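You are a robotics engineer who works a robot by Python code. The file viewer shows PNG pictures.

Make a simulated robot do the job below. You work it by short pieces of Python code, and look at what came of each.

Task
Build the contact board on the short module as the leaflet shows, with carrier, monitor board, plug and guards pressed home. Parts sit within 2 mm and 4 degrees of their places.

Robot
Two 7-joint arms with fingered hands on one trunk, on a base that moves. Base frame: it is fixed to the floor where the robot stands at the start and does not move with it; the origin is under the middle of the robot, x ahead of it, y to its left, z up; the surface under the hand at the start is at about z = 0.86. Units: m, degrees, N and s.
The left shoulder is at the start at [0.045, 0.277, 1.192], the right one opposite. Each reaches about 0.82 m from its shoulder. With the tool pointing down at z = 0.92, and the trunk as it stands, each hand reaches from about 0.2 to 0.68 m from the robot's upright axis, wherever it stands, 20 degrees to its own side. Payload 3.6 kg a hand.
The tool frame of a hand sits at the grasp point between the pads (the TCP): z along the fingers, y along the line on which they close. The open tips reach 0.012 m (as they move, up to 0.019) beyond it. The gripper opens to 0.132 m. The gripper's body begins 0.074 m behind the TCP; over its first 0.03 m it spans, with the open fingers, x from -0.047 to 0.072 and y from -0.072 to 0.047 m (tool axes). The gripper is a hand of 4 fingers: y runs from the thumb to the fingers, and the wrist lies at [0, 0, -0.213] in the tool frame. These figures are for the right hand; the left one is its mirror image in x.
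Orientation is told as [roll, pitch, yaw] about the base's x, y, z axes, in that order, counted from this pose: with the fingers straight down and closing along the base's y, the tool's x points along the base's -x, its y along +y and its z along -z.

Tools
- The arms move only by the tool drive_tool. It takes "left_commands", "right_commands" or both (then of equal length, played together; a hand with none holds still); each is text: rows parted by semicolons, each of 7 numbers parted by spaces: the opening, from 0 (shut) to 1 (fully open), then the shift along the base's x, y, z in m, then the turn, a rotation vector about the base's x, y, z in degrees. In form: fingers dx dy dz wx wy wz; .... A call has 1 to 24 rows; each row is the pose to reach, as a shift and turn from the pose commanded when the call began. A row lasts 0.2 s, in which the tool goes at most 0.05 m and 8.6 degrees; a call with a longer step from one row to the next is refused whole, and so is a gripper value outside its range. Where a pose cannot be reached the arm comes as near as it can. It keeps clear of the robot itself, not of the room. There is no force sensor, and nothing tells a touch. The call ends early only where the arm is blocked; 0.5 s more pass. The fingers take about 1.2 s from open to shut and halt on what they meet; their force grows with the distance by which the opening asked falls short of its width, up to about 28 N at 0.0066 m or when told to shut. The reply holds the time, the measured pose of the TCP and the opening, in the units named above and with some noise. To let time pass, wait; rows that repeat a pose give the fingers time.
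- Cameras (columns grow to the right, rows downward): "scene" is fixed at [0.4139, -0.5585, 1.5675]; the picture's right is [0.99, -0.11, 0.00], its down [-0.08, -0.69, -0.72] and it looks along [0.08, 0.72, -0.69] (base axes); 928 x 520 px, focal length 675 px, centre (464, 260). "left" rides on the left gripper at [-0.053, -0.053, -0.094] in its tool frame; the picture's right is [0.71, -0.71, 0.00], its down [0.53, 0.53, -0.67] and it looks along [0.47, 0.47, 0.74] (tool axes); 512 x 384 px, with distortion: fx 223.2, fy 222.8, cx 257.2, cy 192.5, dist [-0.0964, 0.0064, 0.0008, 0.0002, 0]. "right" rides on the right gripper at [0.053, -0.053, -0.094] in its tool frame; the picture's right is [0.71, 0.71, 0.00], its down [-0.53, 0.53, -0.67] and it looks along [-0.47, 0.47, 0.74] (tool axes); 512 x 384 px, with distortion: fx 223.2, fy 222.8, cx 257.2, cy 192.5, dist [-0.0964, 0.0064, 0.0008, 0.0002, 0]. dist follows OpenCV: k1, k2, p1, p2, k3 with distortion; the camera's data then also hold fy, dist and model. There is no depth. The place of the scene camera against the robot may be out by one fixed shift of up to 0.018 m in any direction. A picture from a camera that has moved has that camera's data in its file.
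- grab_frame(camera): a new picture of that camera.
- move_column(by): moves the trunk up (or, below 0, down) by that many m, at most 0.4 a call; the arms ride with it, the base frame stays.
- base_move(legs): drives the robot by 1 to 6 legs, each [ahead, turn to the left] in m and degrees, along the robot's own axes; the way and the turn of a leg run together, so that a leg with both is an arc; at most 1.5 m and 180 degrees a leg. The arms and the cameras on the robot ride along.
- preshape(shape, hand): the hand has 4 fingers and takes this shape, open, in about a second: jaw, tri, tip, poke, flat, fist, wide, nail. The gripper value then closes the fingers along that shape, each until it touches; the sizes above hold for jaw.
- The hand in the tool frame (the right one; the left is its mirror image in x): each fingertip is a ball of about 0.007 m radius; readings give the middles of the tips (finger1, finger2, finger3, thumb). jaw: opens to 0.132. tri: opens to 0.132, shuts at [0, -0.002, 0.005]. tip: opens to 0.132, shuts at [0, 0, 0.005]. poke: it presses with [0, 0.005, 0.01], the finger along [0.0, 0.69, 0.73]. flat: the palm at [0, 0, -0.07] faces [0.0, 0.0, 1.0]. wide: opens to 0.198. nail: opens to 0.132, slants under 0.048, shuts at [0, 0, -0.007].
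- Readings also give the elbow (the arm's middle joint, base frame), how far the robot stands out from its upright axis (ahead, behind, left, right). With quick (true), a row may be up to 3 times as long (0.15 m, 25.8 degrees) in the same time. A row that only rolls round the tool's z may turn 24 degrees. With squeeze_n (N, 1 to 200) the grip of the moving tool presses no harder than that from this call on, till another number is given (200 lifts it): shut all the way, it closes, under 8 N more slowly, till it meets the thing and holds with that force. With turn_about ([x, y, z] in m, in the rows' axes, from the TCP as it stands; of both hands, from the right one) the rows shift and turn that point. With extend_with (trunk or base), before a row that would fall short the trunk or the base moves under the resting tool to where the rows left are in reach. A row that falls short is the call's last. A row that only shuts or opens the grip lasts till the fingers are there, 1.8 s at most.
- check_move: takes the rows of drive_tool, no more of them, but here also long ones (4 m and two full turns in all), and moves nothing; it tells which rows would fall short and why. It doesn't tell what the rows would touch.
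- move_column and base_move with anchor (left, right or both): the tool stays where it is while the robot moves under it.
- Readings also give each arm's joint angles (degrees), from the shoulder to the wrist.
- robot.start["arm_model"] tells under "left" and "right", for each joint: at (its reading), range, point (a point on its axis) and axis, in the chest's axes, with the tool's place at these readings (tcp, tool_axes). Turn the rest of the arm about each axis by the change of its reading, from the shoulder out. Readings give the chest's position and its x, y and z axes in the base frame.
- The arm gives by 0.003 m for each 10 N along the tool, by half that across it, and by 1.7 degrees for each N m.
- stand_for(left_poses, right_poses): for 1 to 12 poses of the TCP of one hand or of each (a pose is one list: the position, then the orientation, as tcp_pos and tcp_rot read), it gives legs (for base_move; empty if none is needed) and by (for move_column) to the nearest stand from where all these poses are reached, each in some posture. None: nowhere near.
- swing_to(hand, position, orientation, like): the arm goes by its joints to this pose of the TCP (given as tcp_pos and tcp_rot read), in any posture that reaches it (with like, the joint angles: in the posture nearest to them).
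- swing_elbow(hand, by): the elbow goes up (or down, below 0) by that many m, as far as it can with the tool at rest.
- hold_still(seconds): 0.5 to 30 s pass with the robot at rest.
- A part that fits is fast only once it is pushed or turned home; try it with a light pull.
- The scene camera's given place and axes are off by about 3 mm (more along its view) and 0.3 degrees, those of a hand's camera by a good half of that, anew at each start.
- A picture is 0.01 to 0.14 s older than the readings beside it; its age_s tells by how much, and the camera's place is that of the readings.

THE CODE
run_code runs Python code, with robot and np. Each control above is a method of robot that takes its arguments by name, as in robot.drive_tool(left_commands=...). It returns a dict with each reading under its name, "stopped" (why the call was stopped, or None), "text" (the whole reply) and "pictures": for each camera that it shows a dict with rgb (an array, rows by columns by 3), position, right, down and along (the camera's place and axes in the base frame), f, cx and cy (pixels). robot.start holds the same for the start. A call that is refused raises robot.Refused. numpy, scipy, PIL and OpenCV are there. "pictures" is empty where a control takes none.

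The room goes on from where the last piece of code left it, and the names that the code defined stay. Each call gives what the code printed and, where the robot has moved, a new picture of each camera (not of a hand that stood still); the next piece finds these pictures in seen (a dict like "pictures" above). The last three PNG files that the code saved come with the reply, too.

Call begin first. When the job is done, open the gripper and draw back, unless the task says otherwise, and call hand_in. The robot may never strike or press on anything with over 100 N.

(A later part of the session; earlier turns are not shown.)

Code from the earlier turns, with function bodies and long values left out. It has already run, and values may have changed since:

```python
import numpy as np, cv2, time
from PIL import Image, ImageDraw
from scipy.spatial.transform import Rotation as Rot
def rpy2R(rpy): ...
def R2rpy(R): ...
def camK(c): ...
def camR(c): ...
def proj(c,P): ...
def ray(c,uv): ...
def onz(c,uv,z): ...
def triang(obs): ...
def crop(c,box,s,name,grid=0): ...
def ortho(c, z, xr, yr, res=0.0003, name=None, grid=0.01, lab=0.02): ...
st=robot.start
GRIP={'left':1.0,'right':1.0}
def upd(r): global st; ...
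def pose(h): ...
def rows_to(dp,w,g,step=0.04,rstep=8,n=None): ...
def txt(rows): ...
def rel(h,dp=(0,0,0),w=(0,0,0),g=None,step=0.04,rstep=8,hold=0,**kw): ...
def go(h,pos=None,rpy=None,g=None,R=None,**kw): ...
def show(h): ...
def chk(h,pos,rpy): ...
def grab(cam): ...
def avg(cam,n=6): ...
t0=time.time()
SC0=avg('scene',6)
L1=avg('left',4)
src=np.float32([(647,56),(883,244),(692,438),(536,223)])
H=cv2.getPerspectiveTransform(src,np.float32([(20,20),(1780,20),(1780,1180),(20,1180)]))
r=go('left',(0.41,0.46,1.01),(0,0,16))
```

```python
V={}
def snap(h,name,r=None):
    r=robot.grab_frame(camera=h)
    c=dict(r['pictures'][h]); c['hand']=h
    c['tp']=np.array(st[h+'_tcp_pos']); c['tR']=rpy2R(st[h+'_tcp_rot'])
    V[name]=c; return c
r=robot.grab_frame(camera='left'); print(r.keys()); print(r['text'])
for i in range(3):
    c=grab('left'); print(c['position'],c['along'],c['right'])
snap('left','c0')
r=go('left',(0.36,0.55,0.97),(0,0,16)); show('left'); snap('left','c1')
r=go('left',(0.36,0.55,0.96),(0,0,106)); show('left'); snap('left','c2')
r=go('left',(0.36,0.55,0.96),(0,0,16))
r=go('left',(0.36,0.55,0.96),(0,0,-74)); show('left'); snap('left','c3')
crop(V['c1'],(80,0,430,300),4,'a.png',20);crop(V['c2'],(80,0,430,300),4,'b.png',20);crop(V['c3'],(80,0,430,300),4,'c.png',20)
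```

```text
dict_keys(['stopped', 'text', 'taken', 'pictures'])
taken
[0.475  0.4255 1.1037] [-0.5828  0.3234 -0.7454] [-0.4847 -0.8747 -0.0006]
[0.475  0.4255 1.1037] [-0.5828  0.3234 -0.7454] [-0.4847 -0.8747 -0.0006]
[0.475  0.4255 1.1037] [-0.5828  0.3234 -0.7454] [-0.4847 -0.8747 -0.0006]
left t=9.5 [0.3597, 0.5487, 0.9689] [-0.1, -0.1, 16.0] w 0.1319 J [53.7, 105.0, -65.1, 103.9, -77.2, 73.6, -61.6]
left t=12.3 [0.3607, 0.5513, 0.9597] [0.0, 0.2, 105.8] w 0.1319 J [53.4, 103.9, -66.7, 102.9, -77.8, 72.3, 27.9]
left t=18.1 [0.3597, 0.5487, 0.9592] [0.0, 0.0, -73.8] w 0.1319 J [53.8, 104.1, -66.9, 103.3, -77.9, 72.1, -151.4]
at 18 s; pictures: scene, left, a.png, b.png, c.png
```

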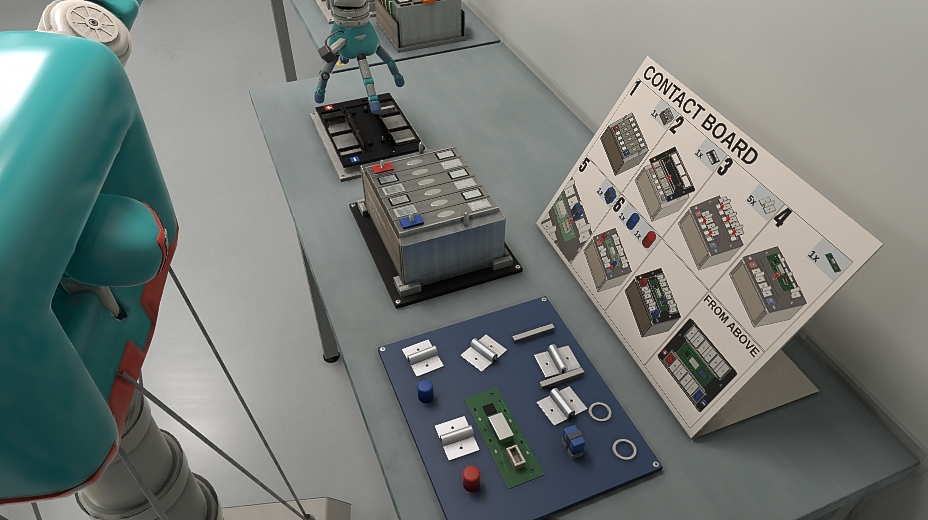

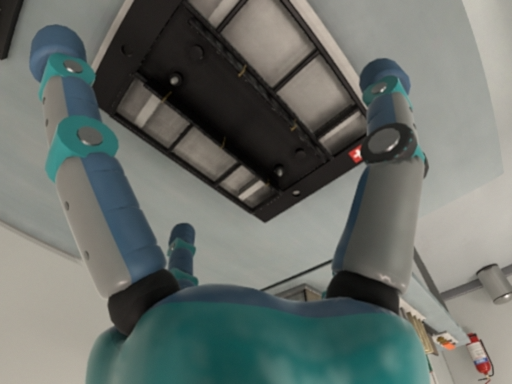

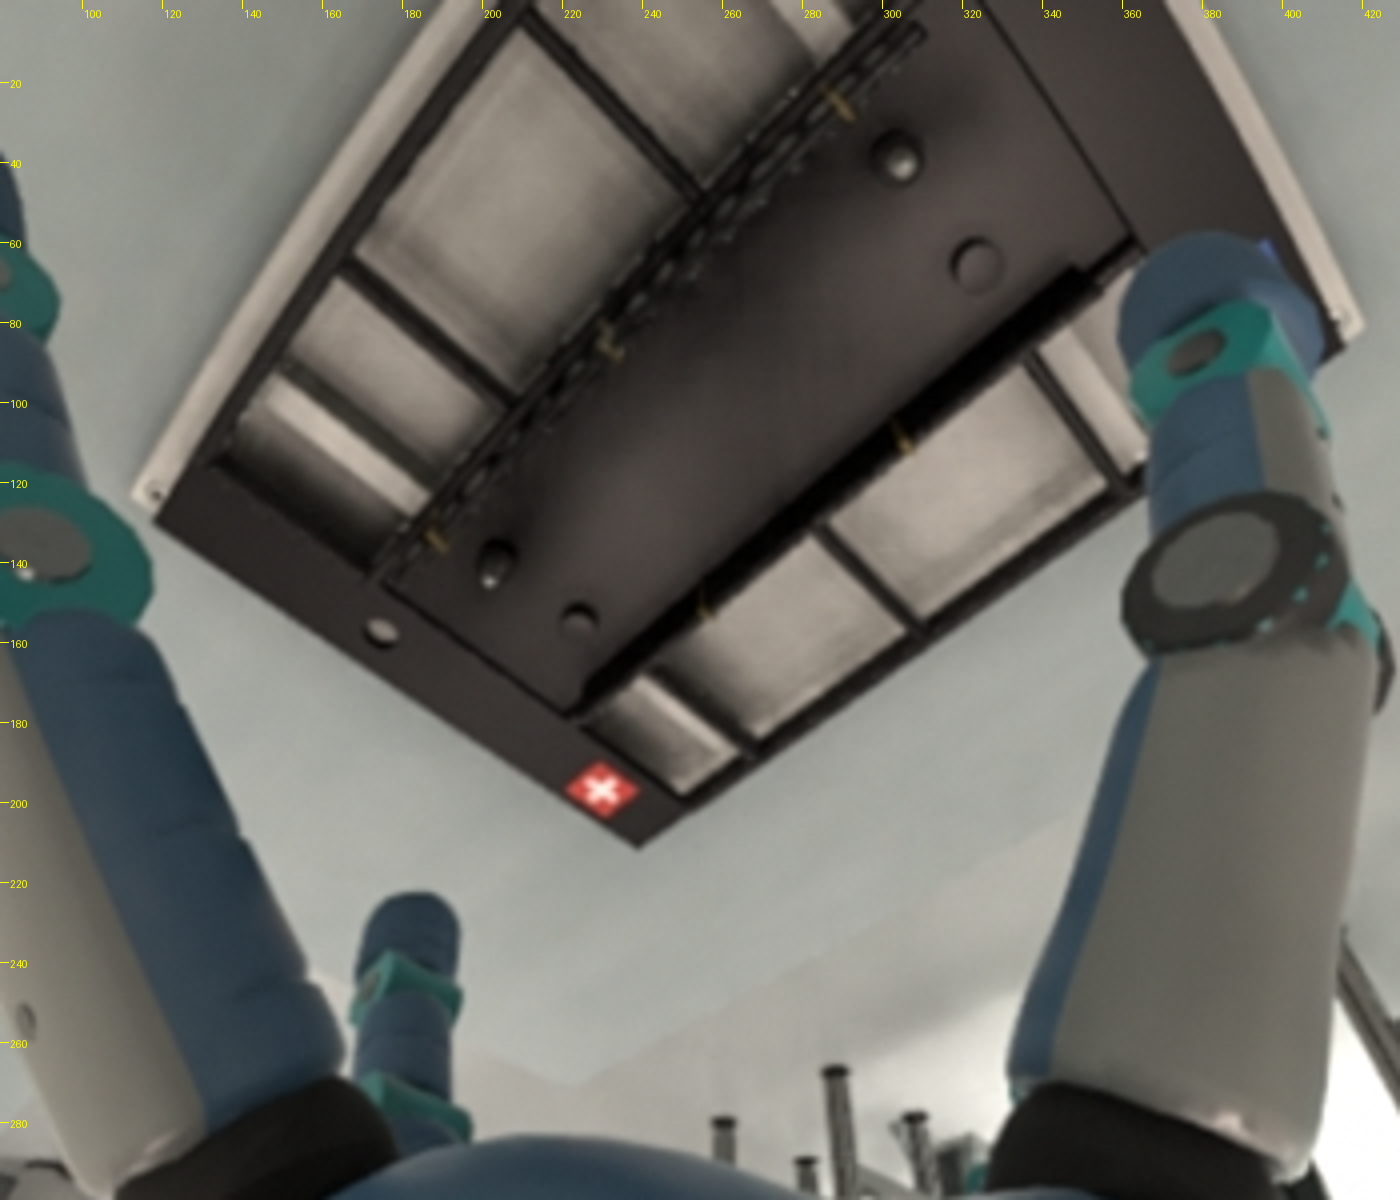

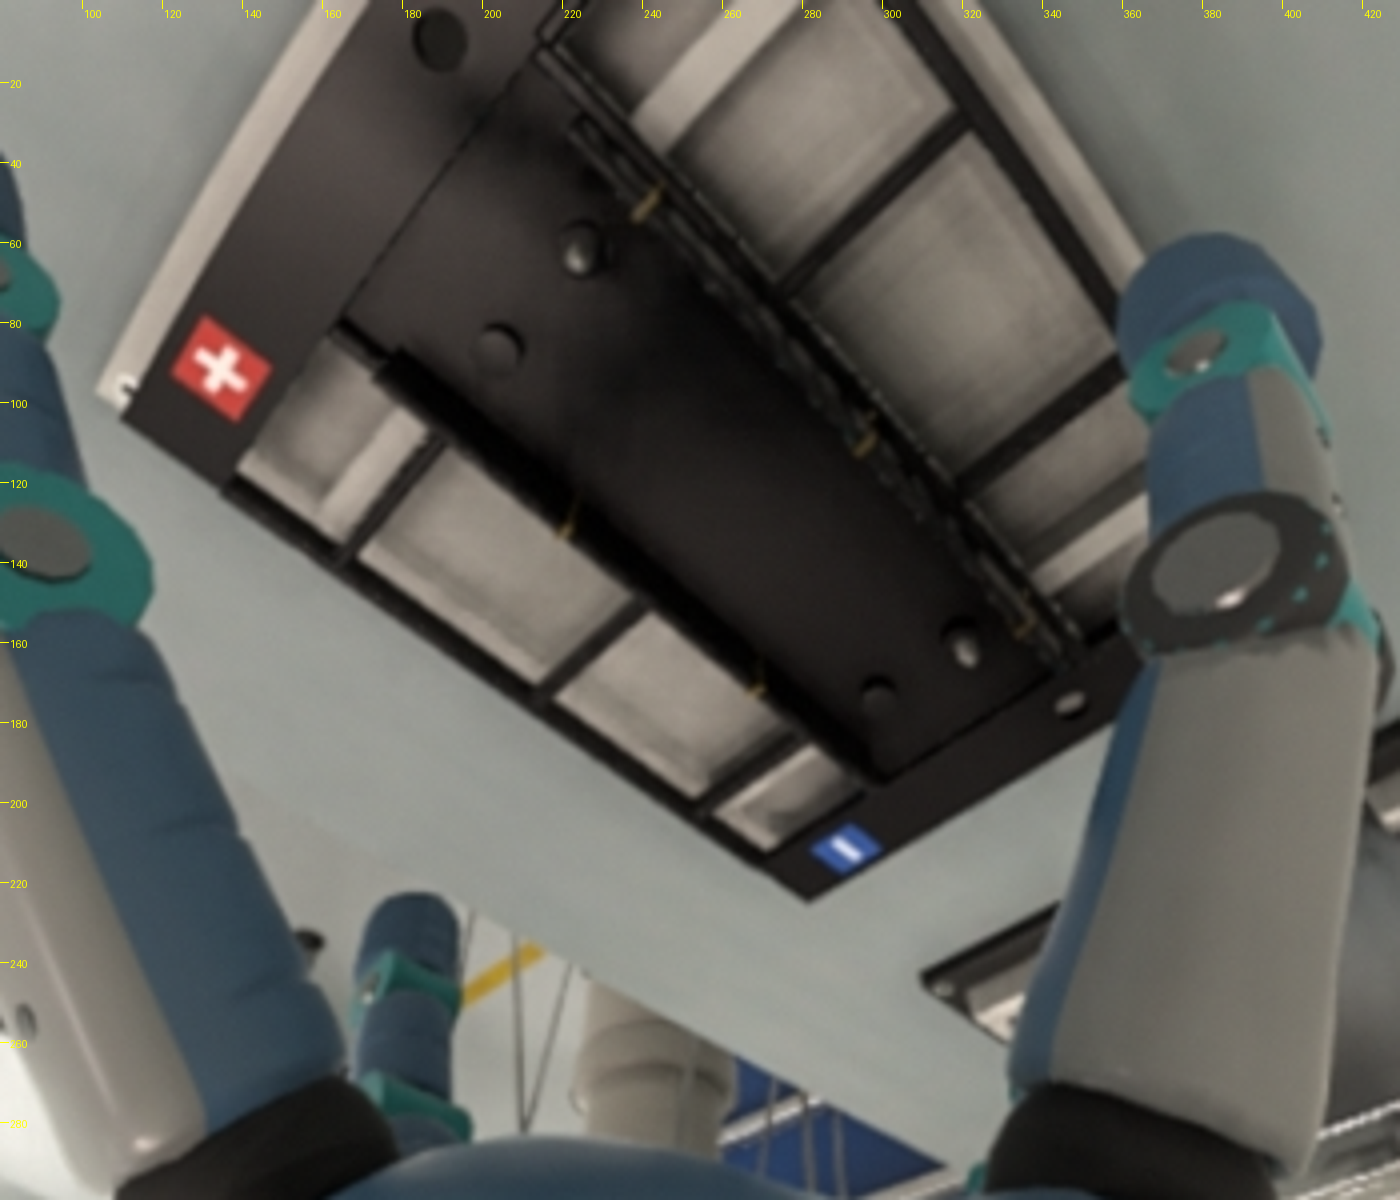

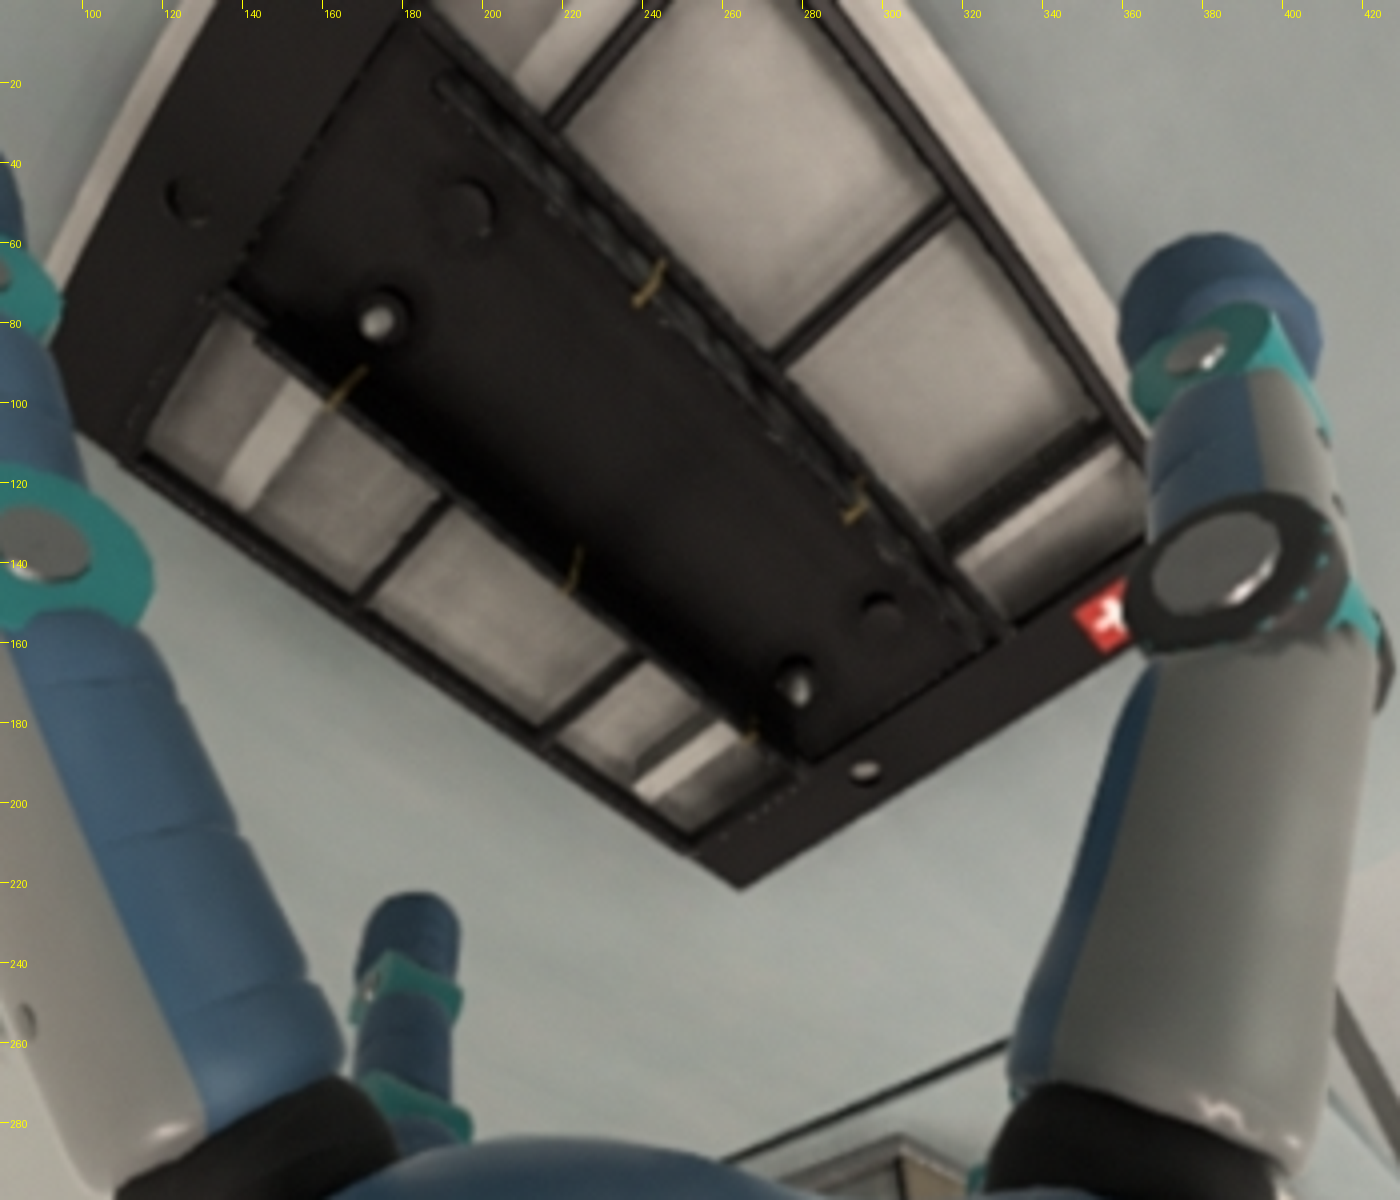

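```python
r=go('left',(0.36,0.55,1.06),(0,0,-74))
r=go('left',(0.45,0.215,1.06),(0,0,-74)); show('left'); snap('left','m0')
r=upd(robot.hold_still(seconds=1.0)); show('left'); snap('left','m0')
r=go('left',(0.48,0.225,1.06),(0,0,16)); show('left'); r=upd(robot.hold_still(seconds=1.0)); show('left'); snap('left','m1')
r=go('left',(0.47,0.285,1.06),(0,0,106)); show('left'); r=upd(robot.hold_still(seconds=1.0)); show('left'); snap('left','m2')
crop(V['m0'],(80,0,430,300),4,'a.png',20);crop(V['m1'],(80,0,430,300),4,'b.png',20);crop(V['m2'],(80,0,430,300),4,'c.png',20)
```

```text
left t=21.4 [0.4489, 0.2153, 1.0597] [0.0, 0.1, -74.1] w 0.1319 J [83.2, 57.6, -60.6, 103.5, -82.4, 99.7, -99.9]
left t=22.4 [0.4487, 0.2154, 1.0594] [0.0, 0.0, -74.1] w 0.1319 J [83.1, 57.7, -60.5, 103.7, -82.4, 99.6, -99.9]
left t=25.1 [0.4811, 0.2253, 1.0594] [-0.2, 0.1, 16.1] w 0.1319 J [86.5, 57.2, -66.1, 95.6, -81.6, 96.7, -16.5]
left t=26.1 [0.481, 0.2254, 1.0592] [-0.1, 0.2, 16.0] w 0.1319 J [86.4, 57.2, -66.1, 95.6, -81.6, 96.7, -16.7]
left t=28.8 [0.4701, 0.2837, 1.0623] [0.3, -0.3, 106.2] w 0.1319 J [85.6, 66.8, -68.2, 99.2, -79.4, 95.0, 67.5]
left t=29.8 [0.4699, 0.2835, 1.0626] [0.3, -0.2, 106.1] w 0.1319 J [85.7, 66.9, -68.2, 99.2, -79.4, 95.1, 67.3]
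at 30 s; pictures: scene, left, a.png, b.png, c.png
```

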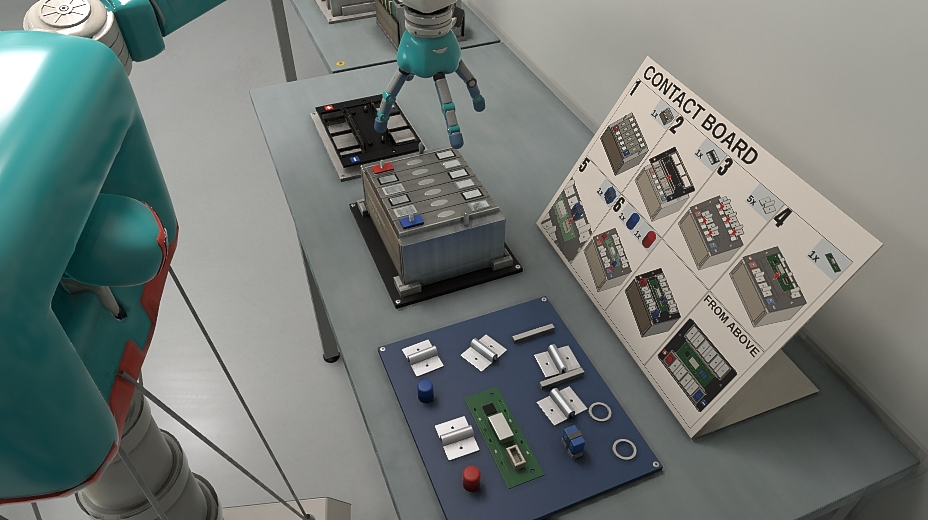

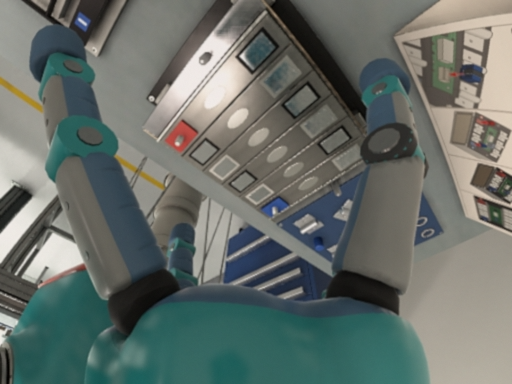

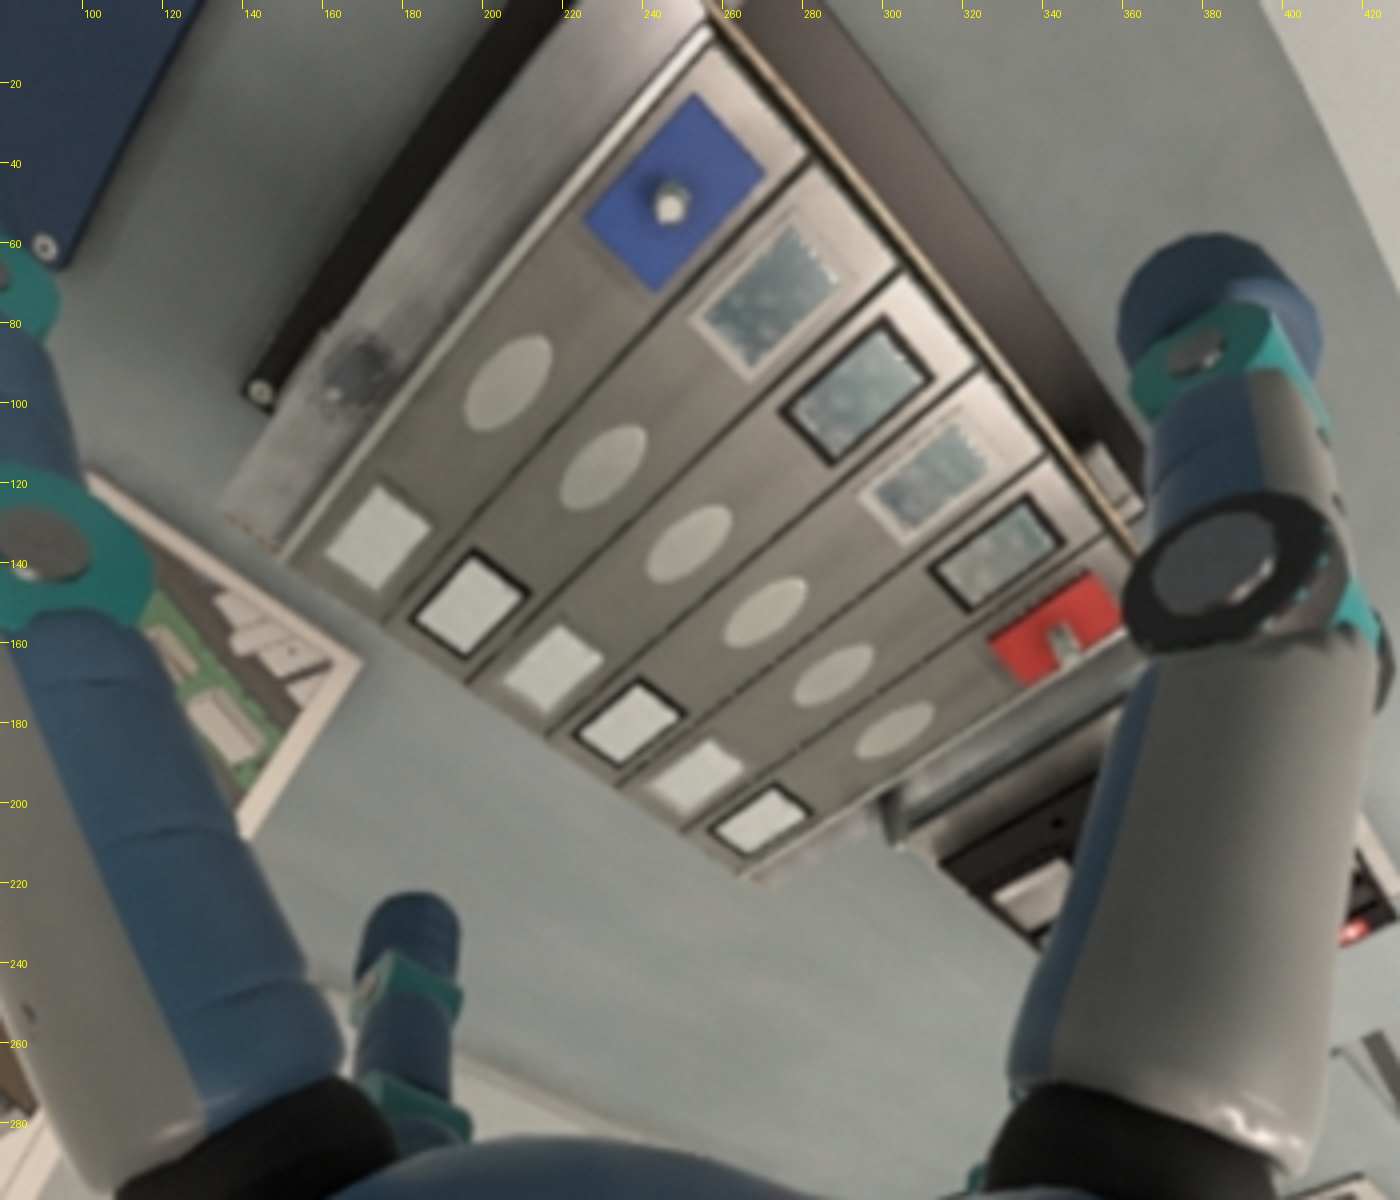

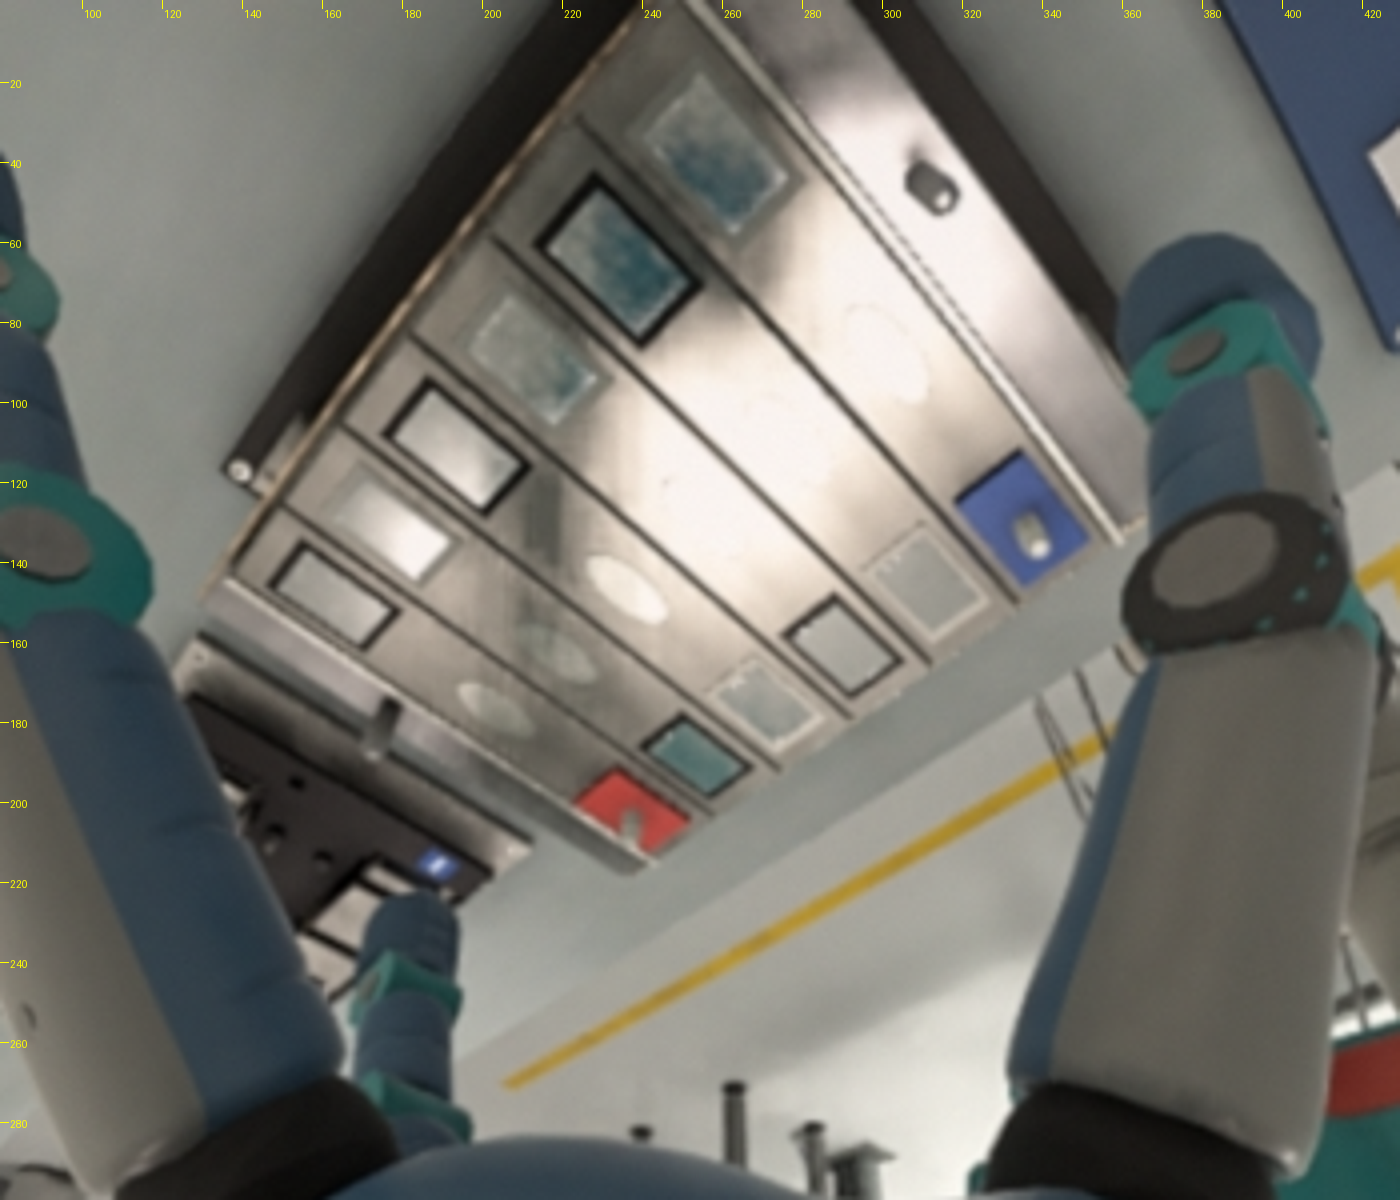

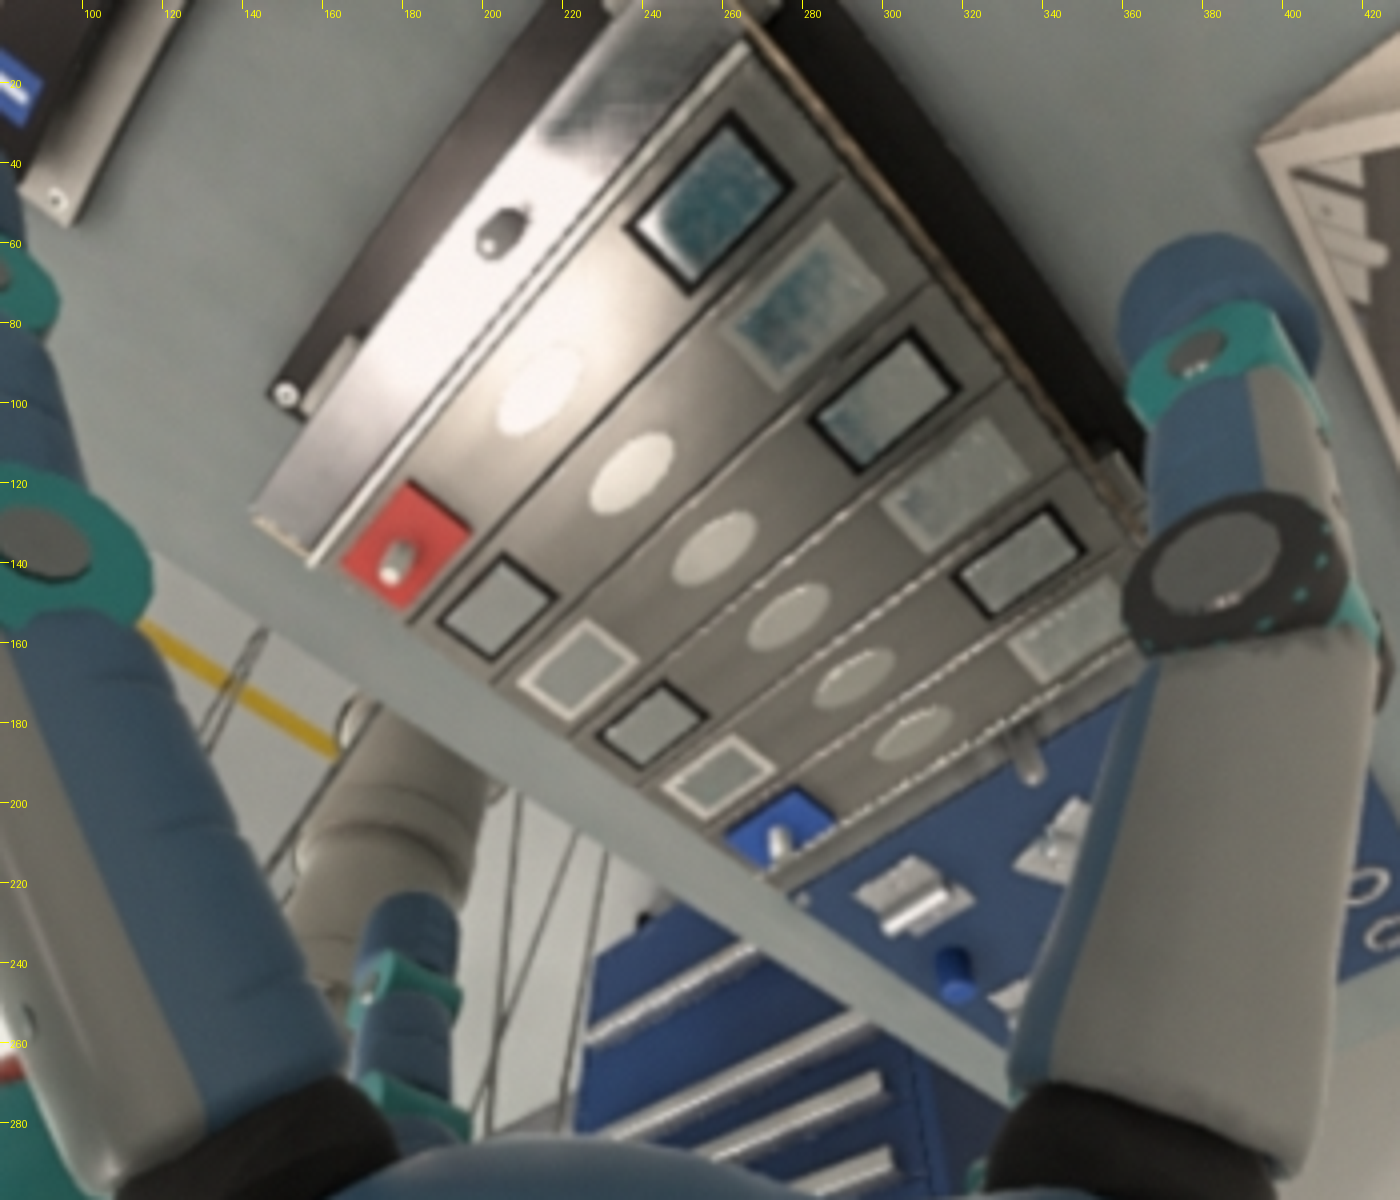

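```python
from scipy.optimize import least_squares
OBS={}
def addobs(view,d,box=(80,0),s=4):
    for k,(X,Y) in d.items(): OBS[(view,k)]=np.array([box[0]+X/s-.5,box[1]+Y/s-.5])
def rect(n,**kw): return {n+k:v for k,v in kw.items()}
addobs('m0',{**rect('N4',nr=(885,314),nl=(935,379),fl=(832,468),fr=(778,411)),**rect('N2',nr=(1029,492),nl=(1068,541),fl=(969,614),fr=(927,570)),
 **rect('F5',nr=(473,547),nl=(532,594),fl=(465,661),fr=(408,618)),**rect('F3',nr=(640,677),nl=(687,715),fl=(617,768),fr=(570,734)),**rect('F1',nr=(775,783),nl=(814,814),fl=(746,857),fr=(706,828)),
 'studB':(670,208),'studR':(1070,660),'O6':(509,383),'O5':(603,467),'O4':(689,544),'O3':(766,612),'O2':(833,675),'O1':(895,731),'dowR':(335,390),'dowL':(895,842),'holeR':(1058,822)})
addobs('m1',{**rect('F5',fr=(596,172),nr=(705,284),nl=(641,348),fl=(533,244)),**rect('F3',fr=(429,375),nr=(531,466),nl=(486,519),fl=(383,434)),**rect('F1',fr=(304,540),nr=(401,611),nl=(363,651),fl=(267,585)),
 **rect('N4',fr=(835,593),nr=(905,659),nl=(851,699),fl=(782,636)),**rect('N2',fr=(682,712),nr=(753,767),nl=(710,799),fl=(639,748)),'studB':(1039,546),'O3':(628,590),'O1':(497,709),'dowR':(940,200),'dowL':(372,750),'minus':(438,864),'holeR':(296,782)})
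addobs('m2',{**rect('F1',fl=(731,109),fr=(797,186),nr=(690,297),nl=(623,227)),**rect('F3',fl=(912,325),fr=(963,388),nr=(860,476),nl=(806,419)),**rect('F5',fl=(1051,503),fr=(1089,551),nr=(991,620),nl=(950,576)),
 **rect('N2',fl=(504,551),fr=(558,597),nr=(491,663),nl=(437,621)),**rect('N4',fl=(664,679),fr=(710,716),nr=(641,771),nl=(596,736)),'studR':(392,573),'studB':(778,855),
 'O1':(539,390),'O2':(632,473),'O3':(714,548),'O4':(788,616),'O5':(854,677),'O6':(913,732),'dowL':(490,243),'dowR':(1035,778)})
addobs('c1',dict(plus=(601,789),NL=(638,849),FL=(153,520),holeL=(381,633),NR=(1347,345),pinL=(492,580),pinR=(902,165),bossL=(579,622),bossR=(978,267)))
addobs('c2',dict(plus=(221,369),minus=(846,849),NL=(121,418),NR=(808,903),holeL=(440,40),holeR=(1070,704),pinL=(578,258),pinR=(967,656),bossL=(500,347),bossR=(877,695)))
addobs('c3',dict(FL=(740,890),holeL=(865,772),holeR=(189,202),pinR=(376,324),pinL=(799,694),bossR=(468,210),bossL=(881,612)))
HE={'left':np.zeros(6),'right':np.zeros(6),'scene':np.zeros(6)}
def corr(c,e=None,e2=None):
    # e: shift (m) and rotvec (rad) in camera axes
    if e is None: e=HE[c.get('hand','scene')]
    if e2 is not None: e=e+e2
    R=camR(c); o=dict(c)
    o['position']=np.array(c['position'])+R.T@e[:3]
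    Rn=(R.T@Rot.from_rotvec(e[3:]).as_matrix()).T
    o['right'],o['down'],o['along']=Rn
    return o
def C(v): return corr(V[v])
def BA(views,hands,fix=False,sp=0.0002,sr=0.001,verbose=True):
    obs={k:v for k,v in OBS.items() if k[0] in views}
    names=sorted({k[1] for k in obs}); names=[n for n in names if sum(1 for k in obs if k[1]==n)>=2]
    P0=np.array([triang([(C(k[0]),v) for k,v in obs.items() if k[1]==n])[0] for n in names])
    idx={v:[(names.index(k[1]),uv) for k,uv in obs.items() if k[0]==v and k[1] in names] for v in views}
    nh=len(hands); nv=len(views)
    def unpack(x): return x[:6*nh].reshape(nh,6),x[6*nh:6*nh+6*nv].reshape(nv,6),x[6*nh+6*nv:].reshape(-1,3)
    def f(x,det=False):
        he,ev,P=unpack(x); out=[]; D={}
        for i,v in enumerate(views):
            hn=V[v].get('hand','scene')
            e=he[hands.index(hn)] if hn in hands else HE[hn]
            c=corr(V[v],e,ev[i])
            r=proj(c,P[[a for a,b in idx[v]]])-np.array([b for a,b in idx[v]])
            out.append(r.ravel()/0.4); D[v]=r
            out.append(ev[i]/np.array([sp]*3+[sr]*3))
        for j,hn in enumerate(hands): out.append(he[j]/(np.array([.015]*3+[.007]*3) if hn=='scene' else np.array([.002]*3+[.004]*3)))
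        return D if det else np.concatenate(out)
    x0=np.concatenate([np.concatenate([HE[h] for h in hands]) if nh else np.zeros(0),np.zeros(6*nv),P0.ravel()])
    s=least_squares(f,x0,x_scale=0.001,loss='soft_l1',f_scale=2)
    he,ev,P=unpack(s.x); D=f(s.x,True)
    cov=np.linalg.pinv(s.jac.T@s.jac); sd=np.sqrt(np.diag(cov))
    for j,hn in enumerate(hands):
        print(hn,'HE mm',he[j][:3]*1000,'deg',np.degrees(he[j][3:]),'sd',sd[6*j:6*j+3]*1000,np.degrees(sd[6*j+3:6*j+6]))
        if fix: HE[hn]=he[j].copy()
    if verbose:
        for i,v in enumerate(views):
            print(v,'rms %.2f'%np.sqrt((D[v]**2).mean()),'ev',np.round(ev[i][:3]*1000,2),np.round(np.degrees(ev[i][3:]),2),[(names[a],np.round(r,1).tolist()) for (a,b),r in zip(idx[v],D[v]) if np.abs(r).max()>1])
    return dict(zip(names,P))
PT=BA(['m0','m1','m2','c1','c2','c3'],['left'],fix=True)
for k,v in PT.items(): print(k,v)
```

```text
left HE mm [ 0.7968 -0.4415 -0.6747] deg [-0.2297  0.1906 -0.2771] sd [0.3634 1.4048 1.5481] [0.1086 0.0969 0.1007]
m0 rms 0.18 ev [ 0.34 -0.03 -0.02] [ 0.01  0.1  -0.01] []
m1 rms 0.21 ev [-0.03  0.13 -0.16] [-0.04 -0.01 -0.02] []
m2 rms 0.24 ev [ 0.39 -0.13  0.16] [0.02 0.08 0.04] [('studB', [1.1, 0.3])]
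c1 rms 0.31 ev [-0.26 -0.46  0.  ] [ 0.13 -0.08  0.  ] []
c2 rms 0.18 ev [-0.35  0.34  0.06] [-0.09 -0.07 -0.03] []
c3 rms 0.20 ev [-0.01  0.06 -0.05] [-0.02  0.   -0.  ] []
F1fl [0.5034 0.3382 0.9611]
F1fr [0.5081 0.3209 0.961 ]
F1nl [0.4761 0.3305 0.9616]
F1nr [0.4809 0.313  0.962 ]
F3fl [0.5181 0.2866 0.9612]
F3fr [0.523  0.2694 0.9612]
F3nl [0.4905 0.279  0.9618]
F3nr [0.4956 0.2618 0.9621]
F5fl [0.5327 0.2352 0.9621]
F5fr [0.5374 0.218  0.9614]
F5nl [0.5054 0.2275 0.9619]
F5nr [0.5102 0.2102 0.9617]
FL [0.4109 0.6639 0.8827]
N2fl [0.4131 0.2848 0.9615]
N2fr [0.418  0.2679 0.9615]
N2nl [0.3854 0.2769 0.9607]
N2nr [0.3903 0.26   0.9612]
N4fl [0.4278 0.2333 0.9616]
N4fr [0.4327 0.2163 0.9614]
N4nl [0.4007 0.2255 0.9616]
N4nr [0.4052 0.2083 0.9613]
NL [0.2674 0.623  0.8837]
NR [0.3235 0.4219 0.8829]
O1 [0.4432 0.3121 0.9609]
O2 [0.4507 0.2863 0.961 ]
O3 [0.4577 0.2606 0.9607]
O4 [0.4652 0.235  0.9608]
O5 [0.4725 0.2092 0.9606]
O6 [0.4798 0.1836 0.9605]
bossL [0.3405 0.5943 0.883 ]
bossR [0.371  0.4866 0.8848]
dowL [0.4556 0.3415 0.9738]
dowR [0.5057 0.1649 0.9749]
holeL [0.3613 0.6381 0.8828]
holeR [0.4119 0.4605 0.8837]
minus [0.3435 0.4402 0.8844]
pinL [0.3635 0.6007 0.8916]
pinR [0.394  0.493  0.8915]
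plus [0.2933 0.6187 0.8846]
studB [0.4313 0.1696 0.9756]
studR [0.3951 0.2981 0.9768]
at 30 s; pictures: none, as the robot has not moved
```

```python
TH=15.9
def axes(th=None):
    t=np.radians(TH if th is None else th); return np.array([np.cos(t),np.sin(t),0]),np.array([-np.sin(t),np.cos(t),0])
EU,EV=axes(); EZ=np.array([0,0,1.])
def wortho(c,O,z,ur,vr,res=0.0002,th=None,name=None,gain=1.0,gamma=1.0,grid=5,lab=10,marks=None,lines=None):
    # ur, vr in mm about O; picture up = u (far), left = v
    eu,ev=axes(th)
    us=np.arange(ur[1]/1e3,ur[0]/1e3,-res); vs=np.arange(vr[1]/1e3,vr[0]/1e3,-res)
    U,W=np.meshgrid(us,vs,indexing='ij')
    P=np.array([O[0],O[1],z])+U.reshape(-1,1)*eu+W.reshape(-1,1)*ev
    uv=proj(c,P).astype(np.float32)
    Q=(P-c['position'])@camR(c).T
    uv[(Q[:,2]<=0)|((Q[:,0]**2+Q[:,1]**2)>(Q[:,2]**2*4.5))]=-10
    out=cv2.remap(c['rgb'],uv[:,0].reshape(U.shape),uv[:,1].reshape(U.shape),cv2.INTER_CUBIC)
    out=np.clip((out/255.*gain)**gamma*255,0,255).astype(np.uint8)
    im=Image.fromarray(out); d=ImageDraw.Draw(im); k=res*1e3
    if grid:
        for u in range(int(np.ceil(ur[0]/grid)*grid),int(ur[1])+1,grid):
            r=(ur[1]-u)/k; d.line([(0,r),(8,r)],fill=(255,255,0))
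            if u%lab==0: d.text((10,r-5),str(u),fill=(255,255,0))
        for v in range(int(np.ceil(vr[0]/grid)*grid),int(vr[1])+1,grid):
            q=(vr[1]-v)/k; d.line([(q,0),(q,8)],fill=(255,255,0))
            if v%lab==0: d.text((q-6,10),str(v),fill=(255,255,0))
    for (u,v) in (marks or []):
        q=(vr[1]-v)/k; r=(ur[1]-u)/k; d.line([(q-6,r),(q+6,r)],fill=(0,255,0)); d.line([(q,r-6),(q,r+6)],fill=(0,255,0))
    for L in (lines or []):
        d.line([((vr[1]-v)/k,(ur[1]-u)/k) for u,v in L],fill=(0,255,0))
    if name: im.save(name)
    return im
def stack(ims,name,horiz=True):
    if horiz:
        o=Image.new('RGB',(sum(i.width for i in ims),max(i.height for i in ims))); x=0
        for i in ims: o.paste(i,(x,0)); x+=i.width
    else:
        o=Image.new('RGB',(max(i.width for i in ims),sum(i.height for i in ims))); y=0
        for i in ims: o.paste(i,(0,y)); y+=i.height
    if name: o.save(name)
    return o
def uvz(P,O,th=None):
    eu,ev=axes(th); d=np.array(P,float)-np.array([O[0],O[1],0]); return np.stack([d@eu*1e3,d@ev*1e3,d[...,2]*1e3],-1)
def W(O,u,v,z,th=None):
    eu,ev=axes(th); return np.array([O[0],O[1],z])+eu*u/1e3+ev*v/1e3
OM=np.mean([PT['O%d'%i] for i in range(1,7)],0); OC=(PT['FL']+PT['NR'])/2
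print(OM,OC)
for k in PT: print(k,np.round(uvz(PT[k],OC if PT[k][2]<0.92 else OM),1))
wortho(C('c1'),OC,0.8835,(-85,85),(-115,115),name='a.png',gamma=0.6)
wortho(C('c2'),OC,0.8835,(-85,85),(-115,115),name='b.png',gamma=0.6)
wortho(C('c3'),OC,0.8835,(-85,85),(-115,115),name='c.png',gamma=0.6)
```

```text
[0.4615 0.2478 0.9608] [0.3672 0.5429 0.8828]
F1fl [ 65.1  75.4 961.1]
F1fr [ 64.9  57.5 961. ]
F1nl [ 36.7  75.5 961.6]
F1nr [ 36.5  57.4 962. ]
F3fl [ 65.1  21.8 961.2]
F3fr [ 65.    4.  961.2]
F3nl [ 36.4  22.1 961.8]
F3nr [ 36.7   4.2 962.1]
F5fl [ 65.  -31.6 962.1]
F5fr [ 64.8 -49.4 961.4]
F5nl [ 36.6 -31.5 961.9]
F5nr [ 36.5 -49.5 961.7]
FL [ 75.1 104.4 882.7]
N2fl [-36.4  48.8 961.5]
N2fr [-36.4  31.3 961.5]
N2nl [-65.2  48.9 960.7]
N2nr [-65.2  31.2 961.2]
N4fl [-36.4  -4.7 961.6]
N4fr [-36.3 -22.4 961.4]
N4nl [-64.6  -4.8 961.6]
N4nr [-65.  -22.5 961.3]
NL [-74.1 104.4 883.7]
NR [ -75.1 -104.4  882.9]
O1 [  0.   66.8 960.9]
O2 [  0.1  40.  961. ]
O3 [ -0.2  13.4 960.7]
O4 [  0.  -13.3 960.8]
O5 [  0.  -40.2 960.6]
O6 [ -0.1 -66.7 960.5]
bossL [-11.6  56.7 883. ]
bossR [-11.8 -55.2 884.8]
dowL [ 20.   91.8 973.8]
dowR [ 19.8 -91.8 974.9]
holeL [ 20.4  93.1 882.8]
holeR [ 20.4 -91.5 883.7]
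minus [-51.  -92.3 884.4]
pinL [ 12.3  56.6 891.6]
pinR [ 12.1 -55.4 891.5]
plus [-50.3  93.2 884.6]
studB [-50.4 -66.9 975.6]
studR [-50.1  66.6 976.8]
at 30 s; pictures: a.png, b.png, c.png
```

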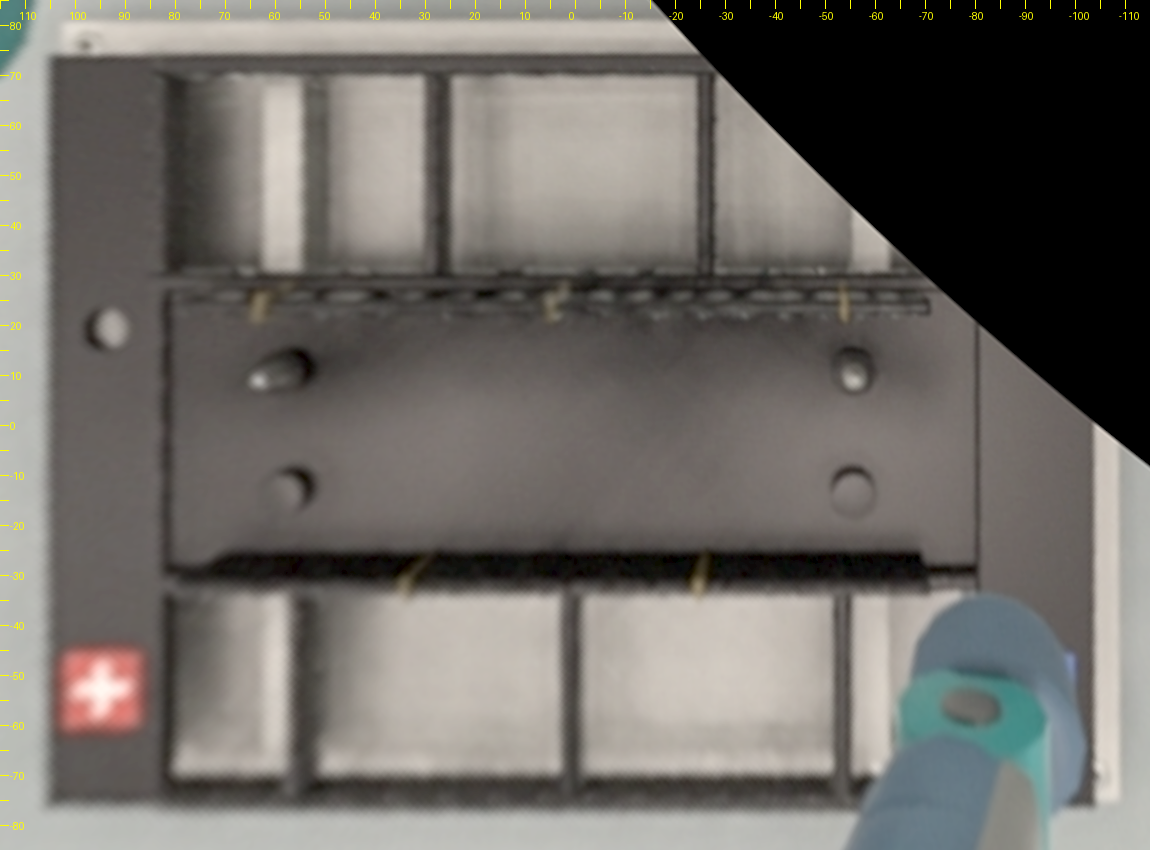

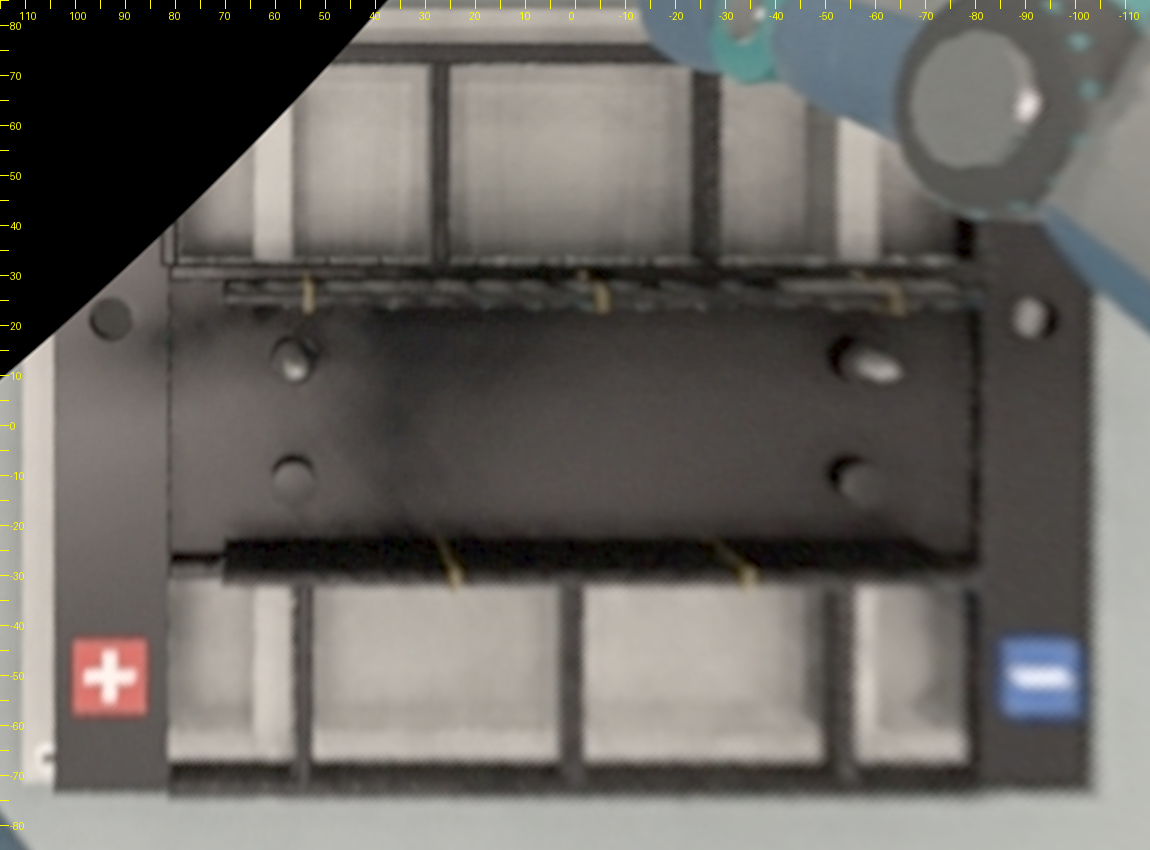

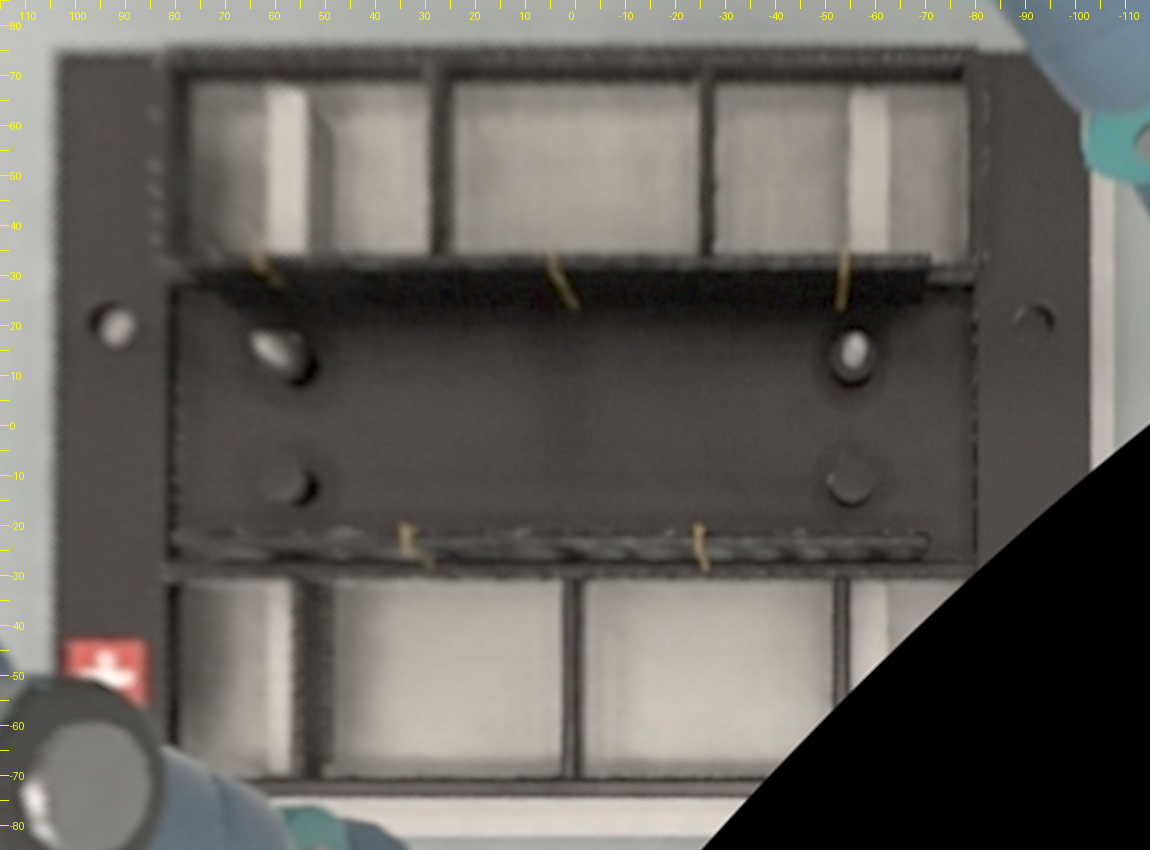

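```python
def pic(r,h):
    c=dict(r['pictures'][h]); c['hand']=h; c['tp']=np.array(r[h+'_tcp_pos']); c['tR']=rpy2R(r[h+'_tcp_rot']); return c
def gray(im): return cv2.cvtColor(np.array(im),cv2.COLOR_RGB2GRAY).astype(np.float32)
def align(c0,c1,O,z,ur,vr,res=0.0004):
    a=gray(wortho(c0,O,z,ur,vr,res,grid=0)); b=gray(wortho(c1,O,z,ur,vr,res,grid=0))
    a=a-cv2.GaussianBlur(a,(0,0),6); b=b-cv2.GaussianBlur(b,(0,0),6)
    M=np.eye(2,3,dtype=np.float32)
    cc,M=cv2.findTransformECC(a,b,M,cv2.MOTION_EUCLIDEAN,(3,200,1e-6),None,5)
    ctr=np.array([a.shape[1]/2,a.shape[0]/2]); d=M[:,:2]@ctr+M[:,2]-ctr
    return np.round([-d[1]*res*1e3,-d[0]*res*1e3,np.degrees(np.arctan2(M[1,0],M[0,0])),cc],2)
ref=C('m2')
for d,w in [((0.04,0,0),(0,0,0)),((-0.04,0,0),(0,0,0)),((0,0.04,0),(0,0,0)),((0,-0.04,0),(0,0,0)),((0,0,0.04),(0,0,0)),((0,0,0),(0,0,-16))]:
    rel('left',d,w); r=rel('left',-np.array(d),-np.array(w))
    c=corr(pic(r,'left')); a=align(ref,c,OM,0.961,(-65,60),(-30,80)); p1=r['left_tcp_pos'],r['left_tcp_rot']
    r=upd(robot.hold_still(seconds=1.5)); c=corr(snap('left','tmp')); b=align(ref,c,OM,0.961,(-65,60),(-30,80))
    print(d,w,p1,a,'|',r['left_tcp_pos'],r['left_tcp_rot'],b,r['chest position'])
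```

```text
Traceback (most recent call last):
  File "code10", line 15, in <module>
    c=corr(pic(r,'left')); a=align(ref,c,OM,0.961,(-65,60),(-30,80)); p1=r['left_tcp_pos'],r['left_tcp_rot']
           ~~~^^^^^^^^^^
  File "code10", line 3, in pic
    c=dict(r['pictures'][h]); c['hand']=h; c['tp']=np.array(r[h+'_tcp_pos']); c['tR']=rpy2R(r[h+'_tcp_rot']); return c
           ~~~~~~~~~~~~~^^^
KeyError: 'left'
at 32 s; pictures: scene
```

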